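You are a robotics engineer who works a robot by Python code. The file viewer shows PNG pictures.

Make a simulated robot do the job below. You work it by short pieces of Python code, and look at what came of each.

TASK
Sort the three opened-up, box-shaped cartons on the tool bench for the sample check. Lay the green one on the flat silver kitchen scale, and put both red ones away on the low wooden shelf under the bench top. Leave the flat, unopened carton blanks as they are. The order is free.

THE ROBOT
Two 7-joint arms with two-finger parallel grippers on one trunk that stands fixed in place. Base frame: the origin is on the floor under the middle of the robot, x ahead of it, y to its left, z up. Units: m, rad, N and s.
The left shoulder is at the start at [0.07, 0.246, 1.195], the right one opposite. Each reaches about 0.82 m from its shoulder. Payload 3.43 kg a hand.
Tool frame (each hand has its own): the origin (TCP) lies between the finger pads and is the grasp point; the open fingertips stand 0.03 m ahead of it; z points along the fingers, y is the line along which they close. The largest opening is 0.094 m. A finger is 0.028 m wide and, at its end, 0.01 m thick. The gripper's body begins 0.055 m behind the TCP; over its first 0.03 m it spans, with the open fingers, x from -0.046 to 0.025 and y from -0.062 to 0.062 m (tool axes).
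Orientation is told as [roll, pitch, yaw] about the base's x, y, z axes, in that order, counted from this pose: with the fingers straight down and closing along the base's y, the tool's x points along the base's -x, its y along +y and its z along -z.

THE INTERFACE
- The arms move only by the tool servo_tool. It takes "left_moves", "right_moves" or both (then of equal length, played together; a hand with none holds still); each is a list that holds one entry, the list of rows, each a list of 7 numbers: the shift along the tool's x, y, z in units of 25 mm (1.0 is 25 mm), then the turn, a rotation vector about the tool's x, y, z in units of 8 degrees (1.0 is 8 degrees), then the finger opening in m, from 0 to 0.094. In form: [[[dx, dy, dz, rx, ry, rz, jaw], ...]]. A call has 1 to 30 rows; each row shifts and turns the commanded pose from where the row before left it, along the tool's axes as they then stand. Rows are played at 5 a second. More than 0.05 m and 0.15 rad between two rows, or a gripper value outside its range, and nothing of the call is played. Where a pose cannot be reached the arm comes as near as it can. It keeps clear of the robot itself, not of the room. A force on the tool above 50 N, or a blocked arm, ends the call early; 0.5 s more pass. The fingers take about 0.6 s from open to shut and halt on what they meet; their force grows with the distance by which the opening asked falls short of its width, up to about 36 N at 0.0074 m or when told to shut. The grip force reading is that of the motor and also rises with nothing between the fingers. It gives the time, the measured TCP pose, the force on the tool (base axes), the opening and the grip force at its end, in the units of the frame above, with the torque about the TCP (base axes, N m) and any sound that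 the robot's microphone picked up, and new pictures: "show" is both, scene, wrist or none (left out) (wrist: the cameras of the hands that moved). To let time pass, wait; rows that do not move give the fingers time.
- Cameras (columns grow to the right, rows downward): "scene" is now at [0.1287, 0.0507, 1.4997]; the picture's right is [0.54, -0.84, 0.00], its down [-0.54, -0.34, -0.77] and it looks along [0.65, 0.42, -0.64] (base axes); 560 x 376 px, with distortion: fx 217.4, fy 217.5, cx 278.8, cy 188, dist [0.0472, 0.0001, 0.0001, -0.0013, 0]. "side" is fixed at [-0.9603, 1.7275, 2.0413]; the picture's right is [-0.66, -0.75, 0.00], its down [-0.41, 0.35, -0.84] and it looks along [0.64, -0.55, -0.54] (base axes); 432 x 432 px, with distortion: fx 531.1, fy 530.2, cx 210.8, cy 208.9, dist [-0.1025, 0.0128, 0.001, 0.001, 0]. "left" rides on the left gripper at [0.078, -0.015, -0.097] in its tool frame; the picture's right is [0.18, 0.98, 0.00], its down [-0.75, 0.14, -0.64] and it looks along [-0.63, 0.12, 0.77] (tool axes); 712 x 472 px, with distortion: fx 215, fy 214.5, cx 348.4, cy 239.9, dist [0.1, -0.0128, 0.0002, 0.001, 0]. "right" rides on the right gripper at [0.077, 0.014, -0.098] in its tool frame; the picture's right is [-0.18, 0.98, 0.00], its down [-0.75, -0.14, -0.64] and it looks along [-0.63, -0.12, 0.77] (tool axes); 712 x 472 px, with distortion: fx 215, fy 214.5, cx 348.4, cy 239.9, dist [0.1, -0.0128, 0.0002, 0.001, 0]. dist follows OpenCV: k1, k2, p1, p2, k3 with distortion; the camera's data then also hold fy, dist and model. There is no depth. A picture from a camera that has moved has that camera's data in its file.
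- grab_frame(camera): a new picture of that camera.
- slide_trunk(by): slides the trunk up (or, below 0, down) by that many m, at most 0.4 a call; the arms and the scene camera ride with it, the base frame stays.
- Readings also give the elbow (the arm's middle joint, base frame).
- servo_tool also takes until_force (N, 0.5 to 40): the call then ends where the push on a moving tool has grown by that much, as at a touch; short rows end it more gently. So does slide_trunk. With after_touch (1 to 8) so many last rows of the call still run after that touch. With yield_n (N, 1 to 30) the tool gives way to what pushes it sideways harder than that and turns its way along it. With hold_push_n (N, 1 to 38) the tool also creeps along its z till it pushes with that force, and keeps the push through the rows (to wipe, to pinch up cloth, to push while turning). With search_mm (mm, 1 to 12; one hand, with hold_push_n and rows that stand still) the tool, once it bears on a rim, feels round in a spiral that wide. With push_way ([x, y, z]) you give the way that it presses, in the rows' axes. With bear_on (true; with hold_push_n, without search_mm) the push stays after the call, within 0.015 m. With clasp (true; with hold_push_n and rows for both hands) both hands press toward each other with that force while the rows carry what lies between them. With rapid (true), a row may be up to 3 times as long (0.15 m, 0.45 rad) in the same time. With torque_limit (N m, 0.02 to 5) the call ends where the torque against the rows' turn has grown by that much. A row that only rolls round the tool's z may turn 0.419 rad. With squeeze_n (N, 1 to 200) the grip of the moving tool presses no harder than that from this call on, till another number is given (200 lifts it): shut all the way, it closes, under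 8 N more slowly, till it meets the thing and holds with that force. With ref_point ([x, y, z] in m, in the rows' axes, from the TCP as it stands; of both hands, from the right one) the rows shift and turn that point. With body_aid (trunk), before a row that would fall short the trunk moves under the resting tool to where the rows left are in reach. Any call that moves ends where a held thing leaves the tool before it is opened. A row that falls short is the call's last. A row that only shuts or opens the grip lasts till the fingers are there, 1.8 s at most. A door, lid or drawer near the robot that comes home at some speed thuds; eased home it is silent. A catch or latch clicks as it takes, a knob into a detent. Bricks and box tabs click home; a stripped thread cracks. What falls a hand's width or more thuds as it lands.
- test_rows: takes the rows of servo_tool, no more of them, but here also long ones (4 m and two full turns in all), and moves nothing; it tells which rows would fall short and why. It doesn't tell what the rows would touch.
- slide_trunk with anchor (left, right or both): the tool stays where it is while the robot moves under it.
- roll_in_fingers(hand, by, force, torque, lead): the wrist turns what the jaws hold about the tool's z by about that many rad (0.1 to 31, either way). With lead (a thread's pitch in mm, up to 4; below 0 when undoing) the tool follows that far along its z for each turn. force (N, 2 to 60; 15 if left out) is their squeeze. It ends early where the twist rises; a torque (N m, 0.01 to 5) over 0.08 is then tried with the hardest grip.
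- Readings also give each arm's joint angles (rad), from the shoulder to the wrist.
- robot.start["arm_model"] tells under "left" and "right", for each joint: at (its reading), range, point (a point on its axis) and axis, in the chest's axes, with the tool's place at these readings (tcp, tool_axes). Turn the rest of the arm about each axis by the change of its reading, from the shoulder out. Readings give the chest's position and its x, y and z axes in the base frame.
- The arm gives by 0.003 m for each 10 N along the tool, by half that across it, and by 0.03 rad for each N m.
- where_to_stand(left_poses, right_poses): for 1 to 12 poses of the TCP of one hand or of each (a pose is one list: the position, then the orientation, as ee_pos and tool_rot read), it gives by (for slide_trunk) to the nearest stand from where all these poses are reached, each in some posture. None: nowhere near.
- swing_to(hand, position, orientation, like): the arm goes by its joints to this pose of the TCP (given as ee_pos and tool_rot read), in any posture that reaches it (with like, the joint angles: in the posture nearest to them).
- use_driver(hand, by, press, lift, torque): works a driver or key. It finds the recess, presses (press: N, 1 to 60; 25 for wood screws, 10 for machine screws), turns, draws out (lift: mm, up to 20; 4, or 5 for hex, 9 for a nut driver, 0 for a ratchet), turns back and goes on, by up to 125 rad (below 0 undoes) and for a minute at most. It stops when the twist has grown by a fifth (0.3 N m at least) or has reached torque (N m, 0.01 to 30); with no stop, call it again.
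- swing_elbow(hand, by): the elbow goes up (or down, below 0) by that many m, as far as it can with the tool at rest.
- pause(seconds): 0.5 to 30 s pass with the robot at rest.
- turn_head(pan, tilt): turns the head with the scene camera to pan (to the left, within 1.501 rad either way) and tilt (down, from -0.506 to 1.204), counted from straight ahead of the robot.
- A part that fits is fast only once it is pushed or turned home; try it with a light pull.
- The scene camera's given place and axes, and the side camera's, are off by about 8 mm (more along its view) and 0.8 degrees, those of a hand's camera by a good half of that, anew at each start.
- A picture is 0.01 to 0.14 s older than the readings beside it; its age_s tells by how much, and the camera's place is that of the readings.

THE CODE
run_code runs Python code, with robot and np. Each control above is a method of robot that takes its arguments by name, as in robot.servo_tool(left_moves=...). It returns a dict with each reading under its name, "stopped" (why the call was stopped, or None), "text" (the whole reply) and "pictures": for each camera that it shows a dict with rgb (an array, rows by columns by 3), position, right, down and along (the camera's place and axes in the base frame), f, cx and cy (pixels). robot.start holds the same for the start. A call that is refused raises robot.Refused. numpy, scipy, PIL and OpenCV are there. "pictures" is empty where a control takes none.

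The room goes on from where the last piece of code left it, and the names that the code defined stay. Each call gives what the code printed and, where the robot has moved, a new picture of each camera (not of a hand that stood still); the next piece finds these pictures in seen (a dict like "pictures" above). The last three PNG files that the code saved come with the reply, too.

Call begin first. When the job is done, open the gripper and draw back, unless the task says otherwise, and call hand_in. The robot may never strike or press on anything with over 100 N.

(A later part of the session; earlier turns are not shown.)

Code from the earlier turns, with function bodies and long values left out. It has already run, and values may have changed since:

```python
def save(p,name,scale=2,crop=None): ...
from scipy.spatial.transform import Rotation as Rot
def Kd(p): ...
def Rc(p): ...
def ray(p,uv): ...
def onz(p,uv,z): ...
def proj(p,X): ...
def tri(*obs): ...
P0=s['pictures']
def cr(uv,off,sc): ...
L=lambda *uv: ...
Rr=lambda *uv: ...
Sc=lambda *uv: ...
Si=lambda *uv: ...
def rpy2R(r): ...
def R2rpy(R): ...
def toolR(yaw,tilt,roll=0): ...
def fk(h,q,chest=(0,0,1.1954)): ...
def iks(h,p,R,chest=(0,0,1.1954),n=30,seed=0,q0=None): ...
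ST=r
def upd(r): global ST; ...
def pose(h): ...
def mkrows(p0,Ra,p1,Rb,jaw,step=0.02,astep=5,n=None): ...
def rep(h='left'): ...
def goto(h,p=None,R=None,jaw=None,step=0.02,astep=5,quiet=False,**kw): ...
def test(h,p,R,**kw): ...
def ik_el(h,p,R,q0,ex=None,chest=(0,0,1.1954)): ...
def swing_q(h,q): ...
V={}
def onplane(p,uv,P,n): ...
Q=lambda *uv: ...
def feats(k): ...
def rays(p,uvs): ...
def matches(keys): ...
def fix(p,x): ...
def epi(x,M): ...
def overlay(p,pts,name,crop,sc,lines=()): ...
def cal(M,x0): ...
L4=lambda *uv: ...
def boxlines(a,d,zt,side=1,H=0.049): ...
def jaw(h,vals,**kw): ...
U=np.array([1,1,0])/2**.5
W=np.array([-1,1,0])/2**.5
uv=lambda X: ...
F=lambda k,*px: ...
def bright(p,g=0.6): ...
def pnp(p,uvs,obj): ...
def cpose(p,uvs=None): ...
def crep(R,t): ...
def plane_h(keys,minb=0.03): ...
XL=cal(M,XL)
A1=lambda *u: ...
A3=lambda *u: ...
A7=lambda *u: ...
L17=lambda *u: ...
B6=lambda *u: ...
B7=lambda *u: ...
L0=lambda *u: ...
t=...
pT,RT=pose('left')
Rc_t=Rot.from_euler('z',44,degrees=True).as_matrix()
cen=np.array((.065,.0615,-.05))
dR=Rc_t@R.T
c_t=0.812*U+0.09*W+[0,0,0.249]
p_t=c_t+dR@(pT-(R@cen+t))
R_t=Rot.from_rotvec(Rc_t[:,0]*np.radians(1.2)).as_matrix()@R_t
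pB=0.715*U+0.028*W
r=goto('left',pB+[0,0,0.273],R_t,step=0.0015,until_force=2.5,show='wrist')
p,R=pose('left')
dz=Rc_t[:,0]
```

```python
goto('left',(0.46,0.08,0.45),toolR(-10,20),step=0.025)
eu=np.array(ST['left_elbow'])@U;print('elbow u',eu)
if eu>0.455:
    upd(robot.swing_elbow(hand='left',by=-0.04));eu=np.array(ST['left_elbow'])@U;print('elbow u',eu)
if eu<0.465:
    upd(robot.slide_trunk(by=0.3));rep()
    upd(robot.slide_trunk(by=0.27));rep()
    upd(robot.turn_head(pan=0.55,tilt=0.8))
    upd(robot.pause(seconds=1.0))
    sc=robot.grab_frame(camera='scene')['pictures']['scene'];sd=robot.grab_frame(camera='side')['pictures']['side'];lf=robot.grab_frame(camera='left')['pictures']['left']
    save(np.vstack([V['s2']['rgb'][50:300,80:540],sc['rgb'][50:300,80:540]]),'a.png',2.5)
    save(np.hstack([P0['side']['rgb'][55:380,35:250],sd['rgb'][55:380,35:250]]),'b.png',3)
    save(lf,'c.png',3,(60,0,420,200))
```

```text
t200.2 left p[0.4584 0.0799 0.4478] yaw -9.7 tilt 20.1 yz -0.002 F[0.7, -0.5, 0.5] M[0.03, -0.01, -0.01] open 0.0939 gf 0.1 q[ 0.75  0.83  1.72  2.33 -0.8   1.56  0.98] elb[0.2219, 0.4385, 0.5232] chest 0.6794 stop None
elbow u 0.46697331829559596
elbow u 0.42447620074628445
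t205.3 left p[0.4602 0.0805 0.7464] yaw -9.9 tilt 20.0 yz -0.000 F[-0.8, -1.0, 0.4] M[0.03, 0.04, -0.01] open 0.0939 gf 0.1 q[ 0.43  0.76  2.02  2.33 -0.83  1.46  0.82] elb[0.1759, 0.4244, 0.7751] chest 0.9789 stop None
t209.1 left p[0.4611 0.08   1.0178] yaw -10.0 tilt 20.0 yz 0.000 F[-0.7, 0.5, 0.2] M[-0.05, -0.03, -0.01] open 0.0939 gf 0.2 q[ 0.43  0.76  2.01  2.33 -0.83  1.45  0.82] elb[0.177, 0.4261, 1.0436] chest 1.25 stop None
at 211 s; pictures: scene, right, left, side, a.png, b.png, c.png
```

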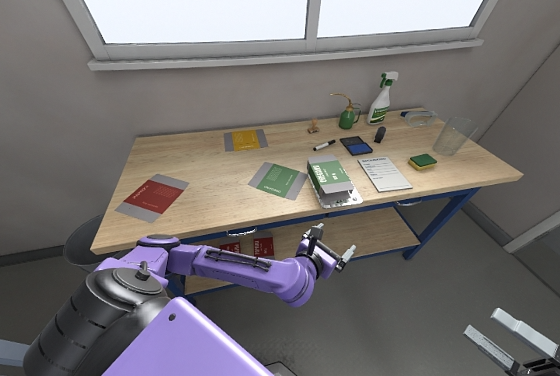

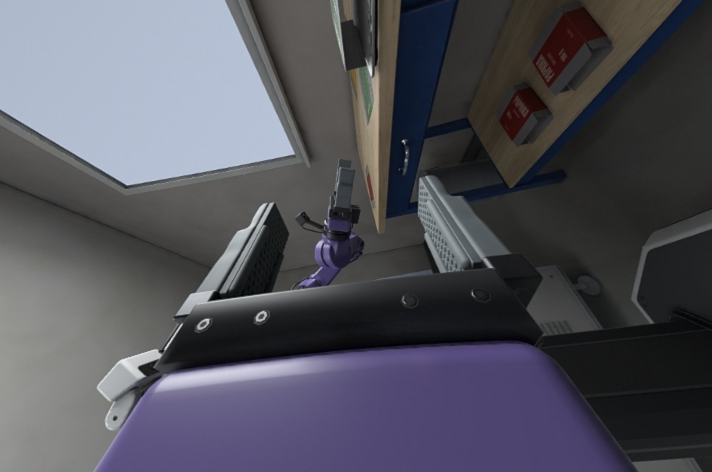

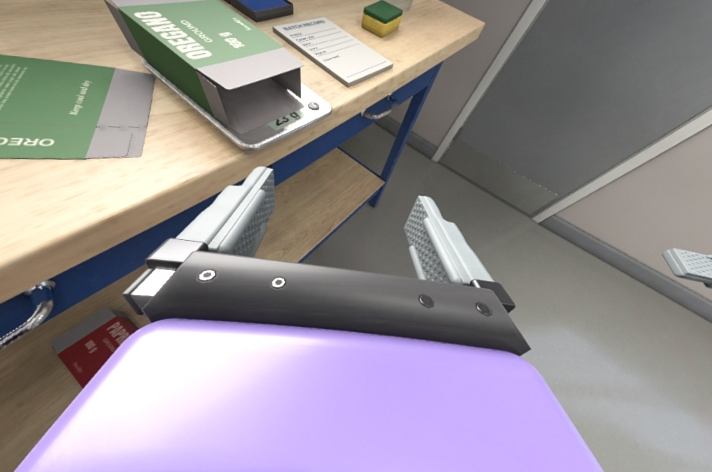

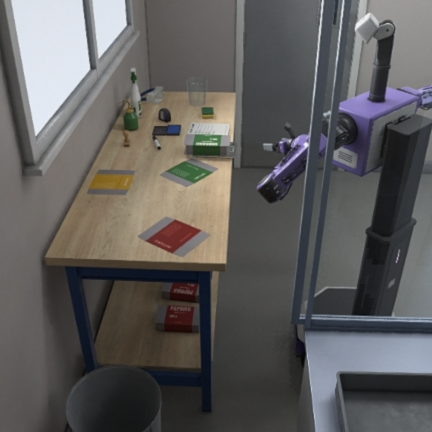

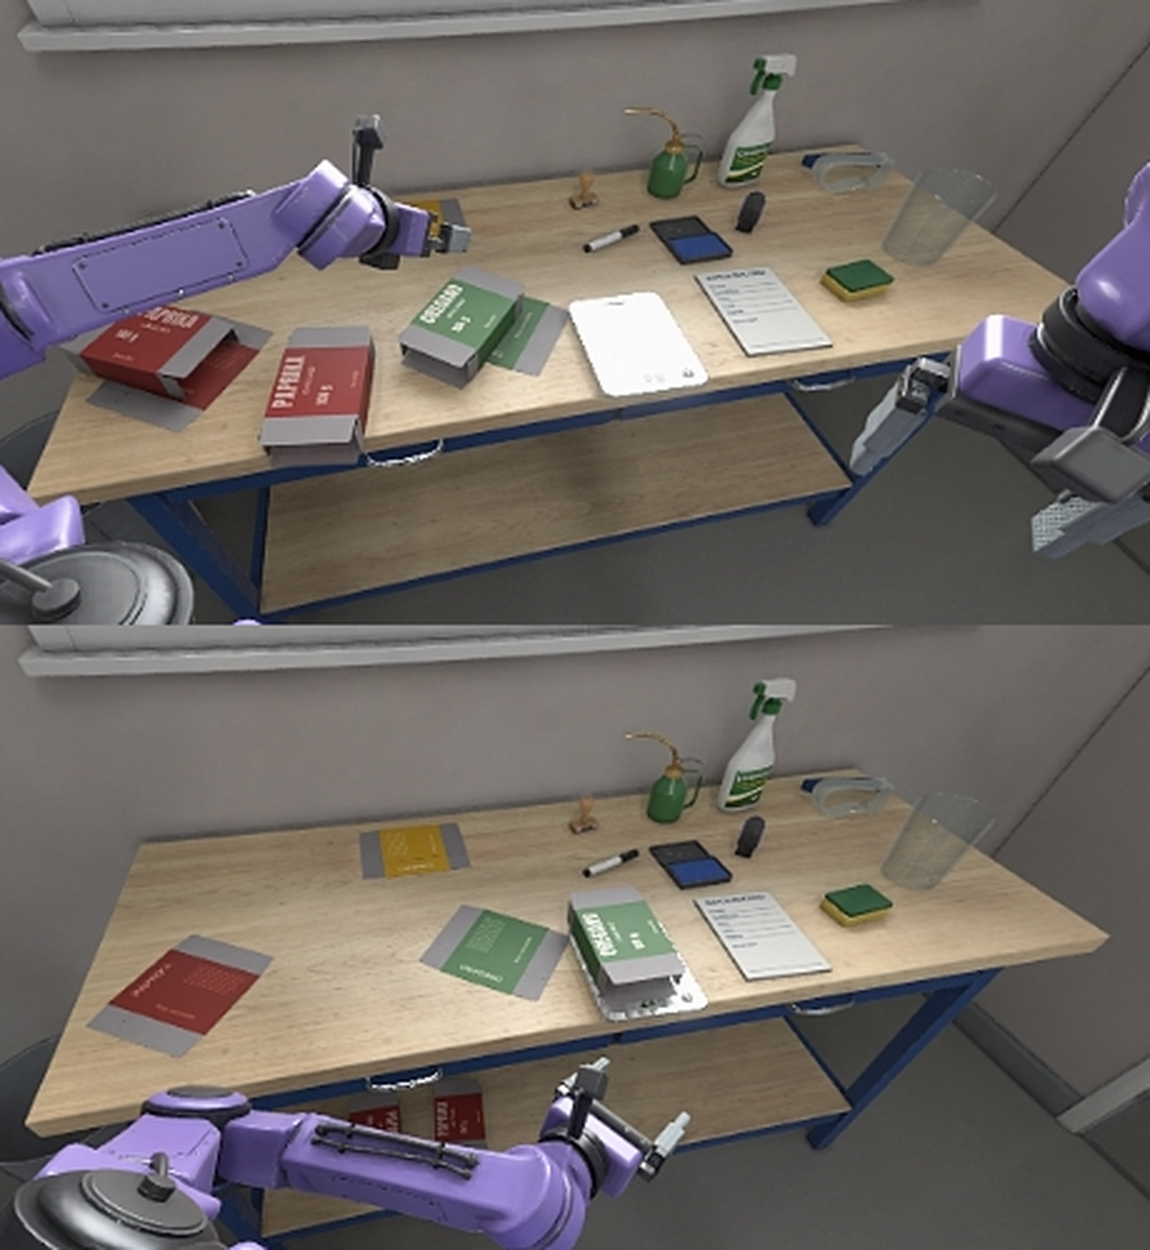

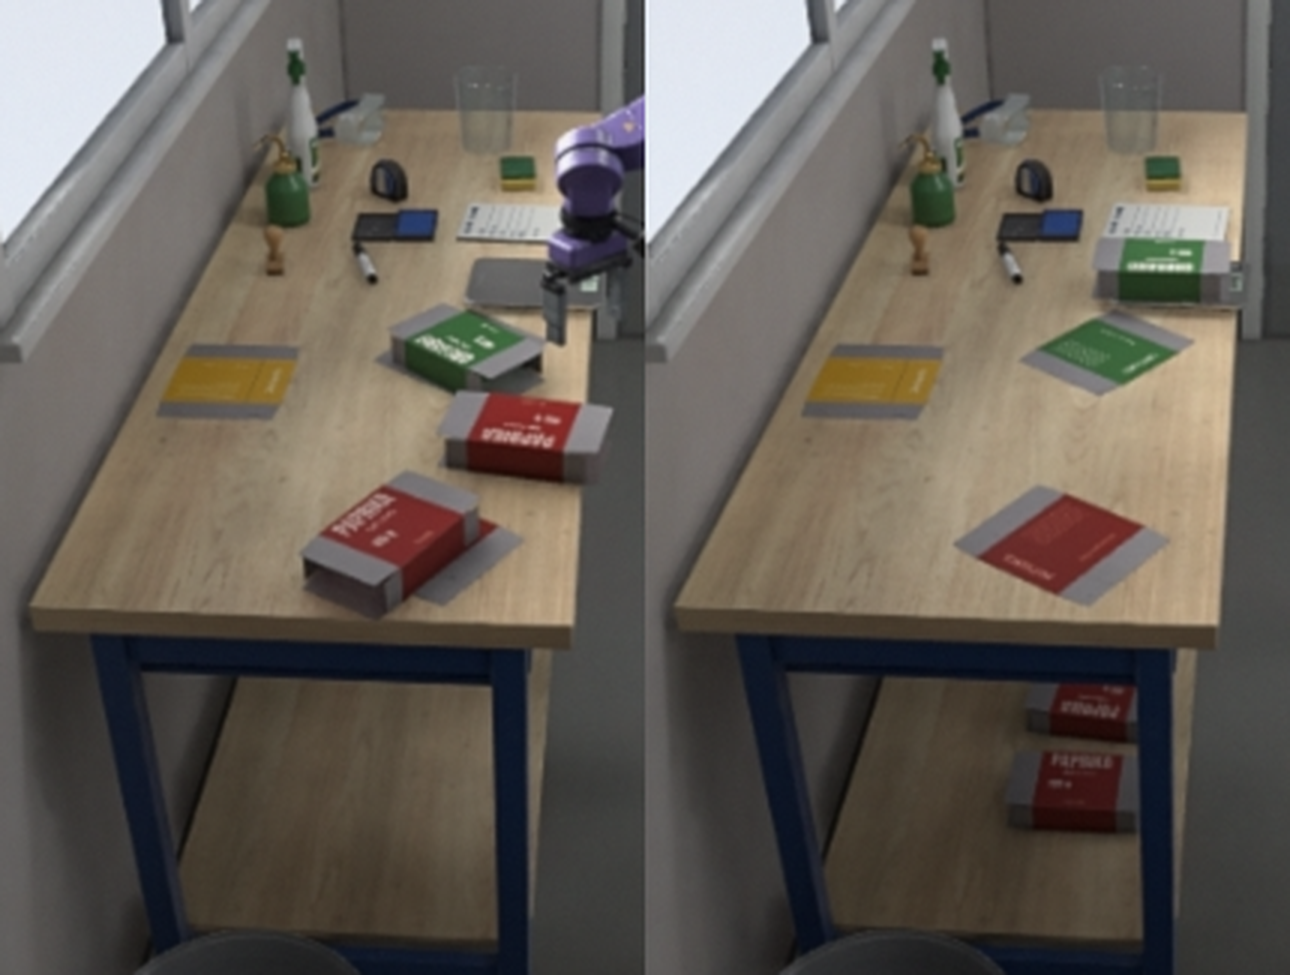

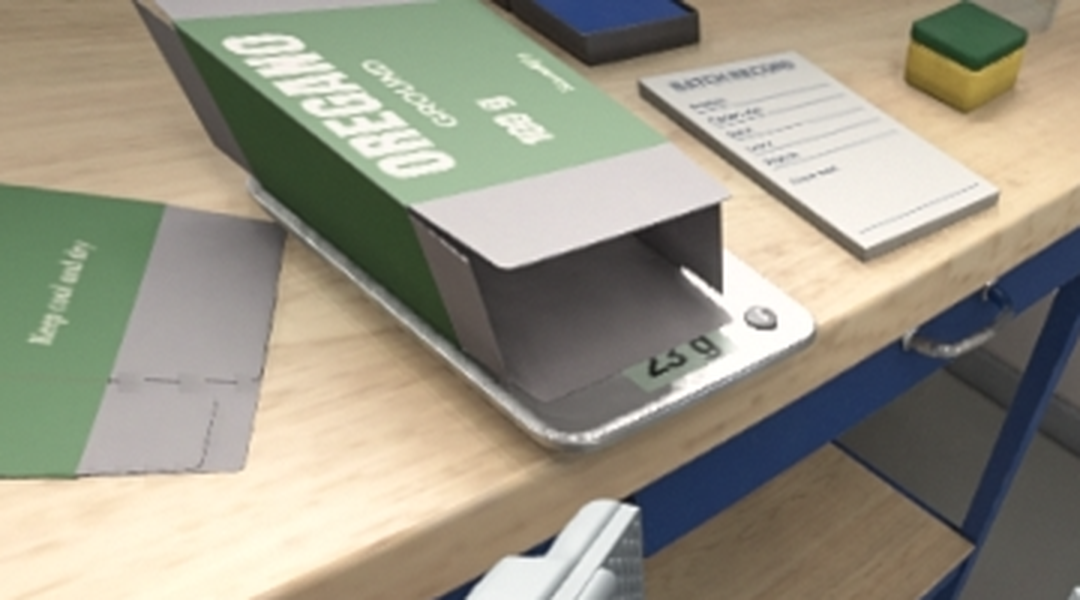

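Request:
hand_in()

```text
Handed in.
```

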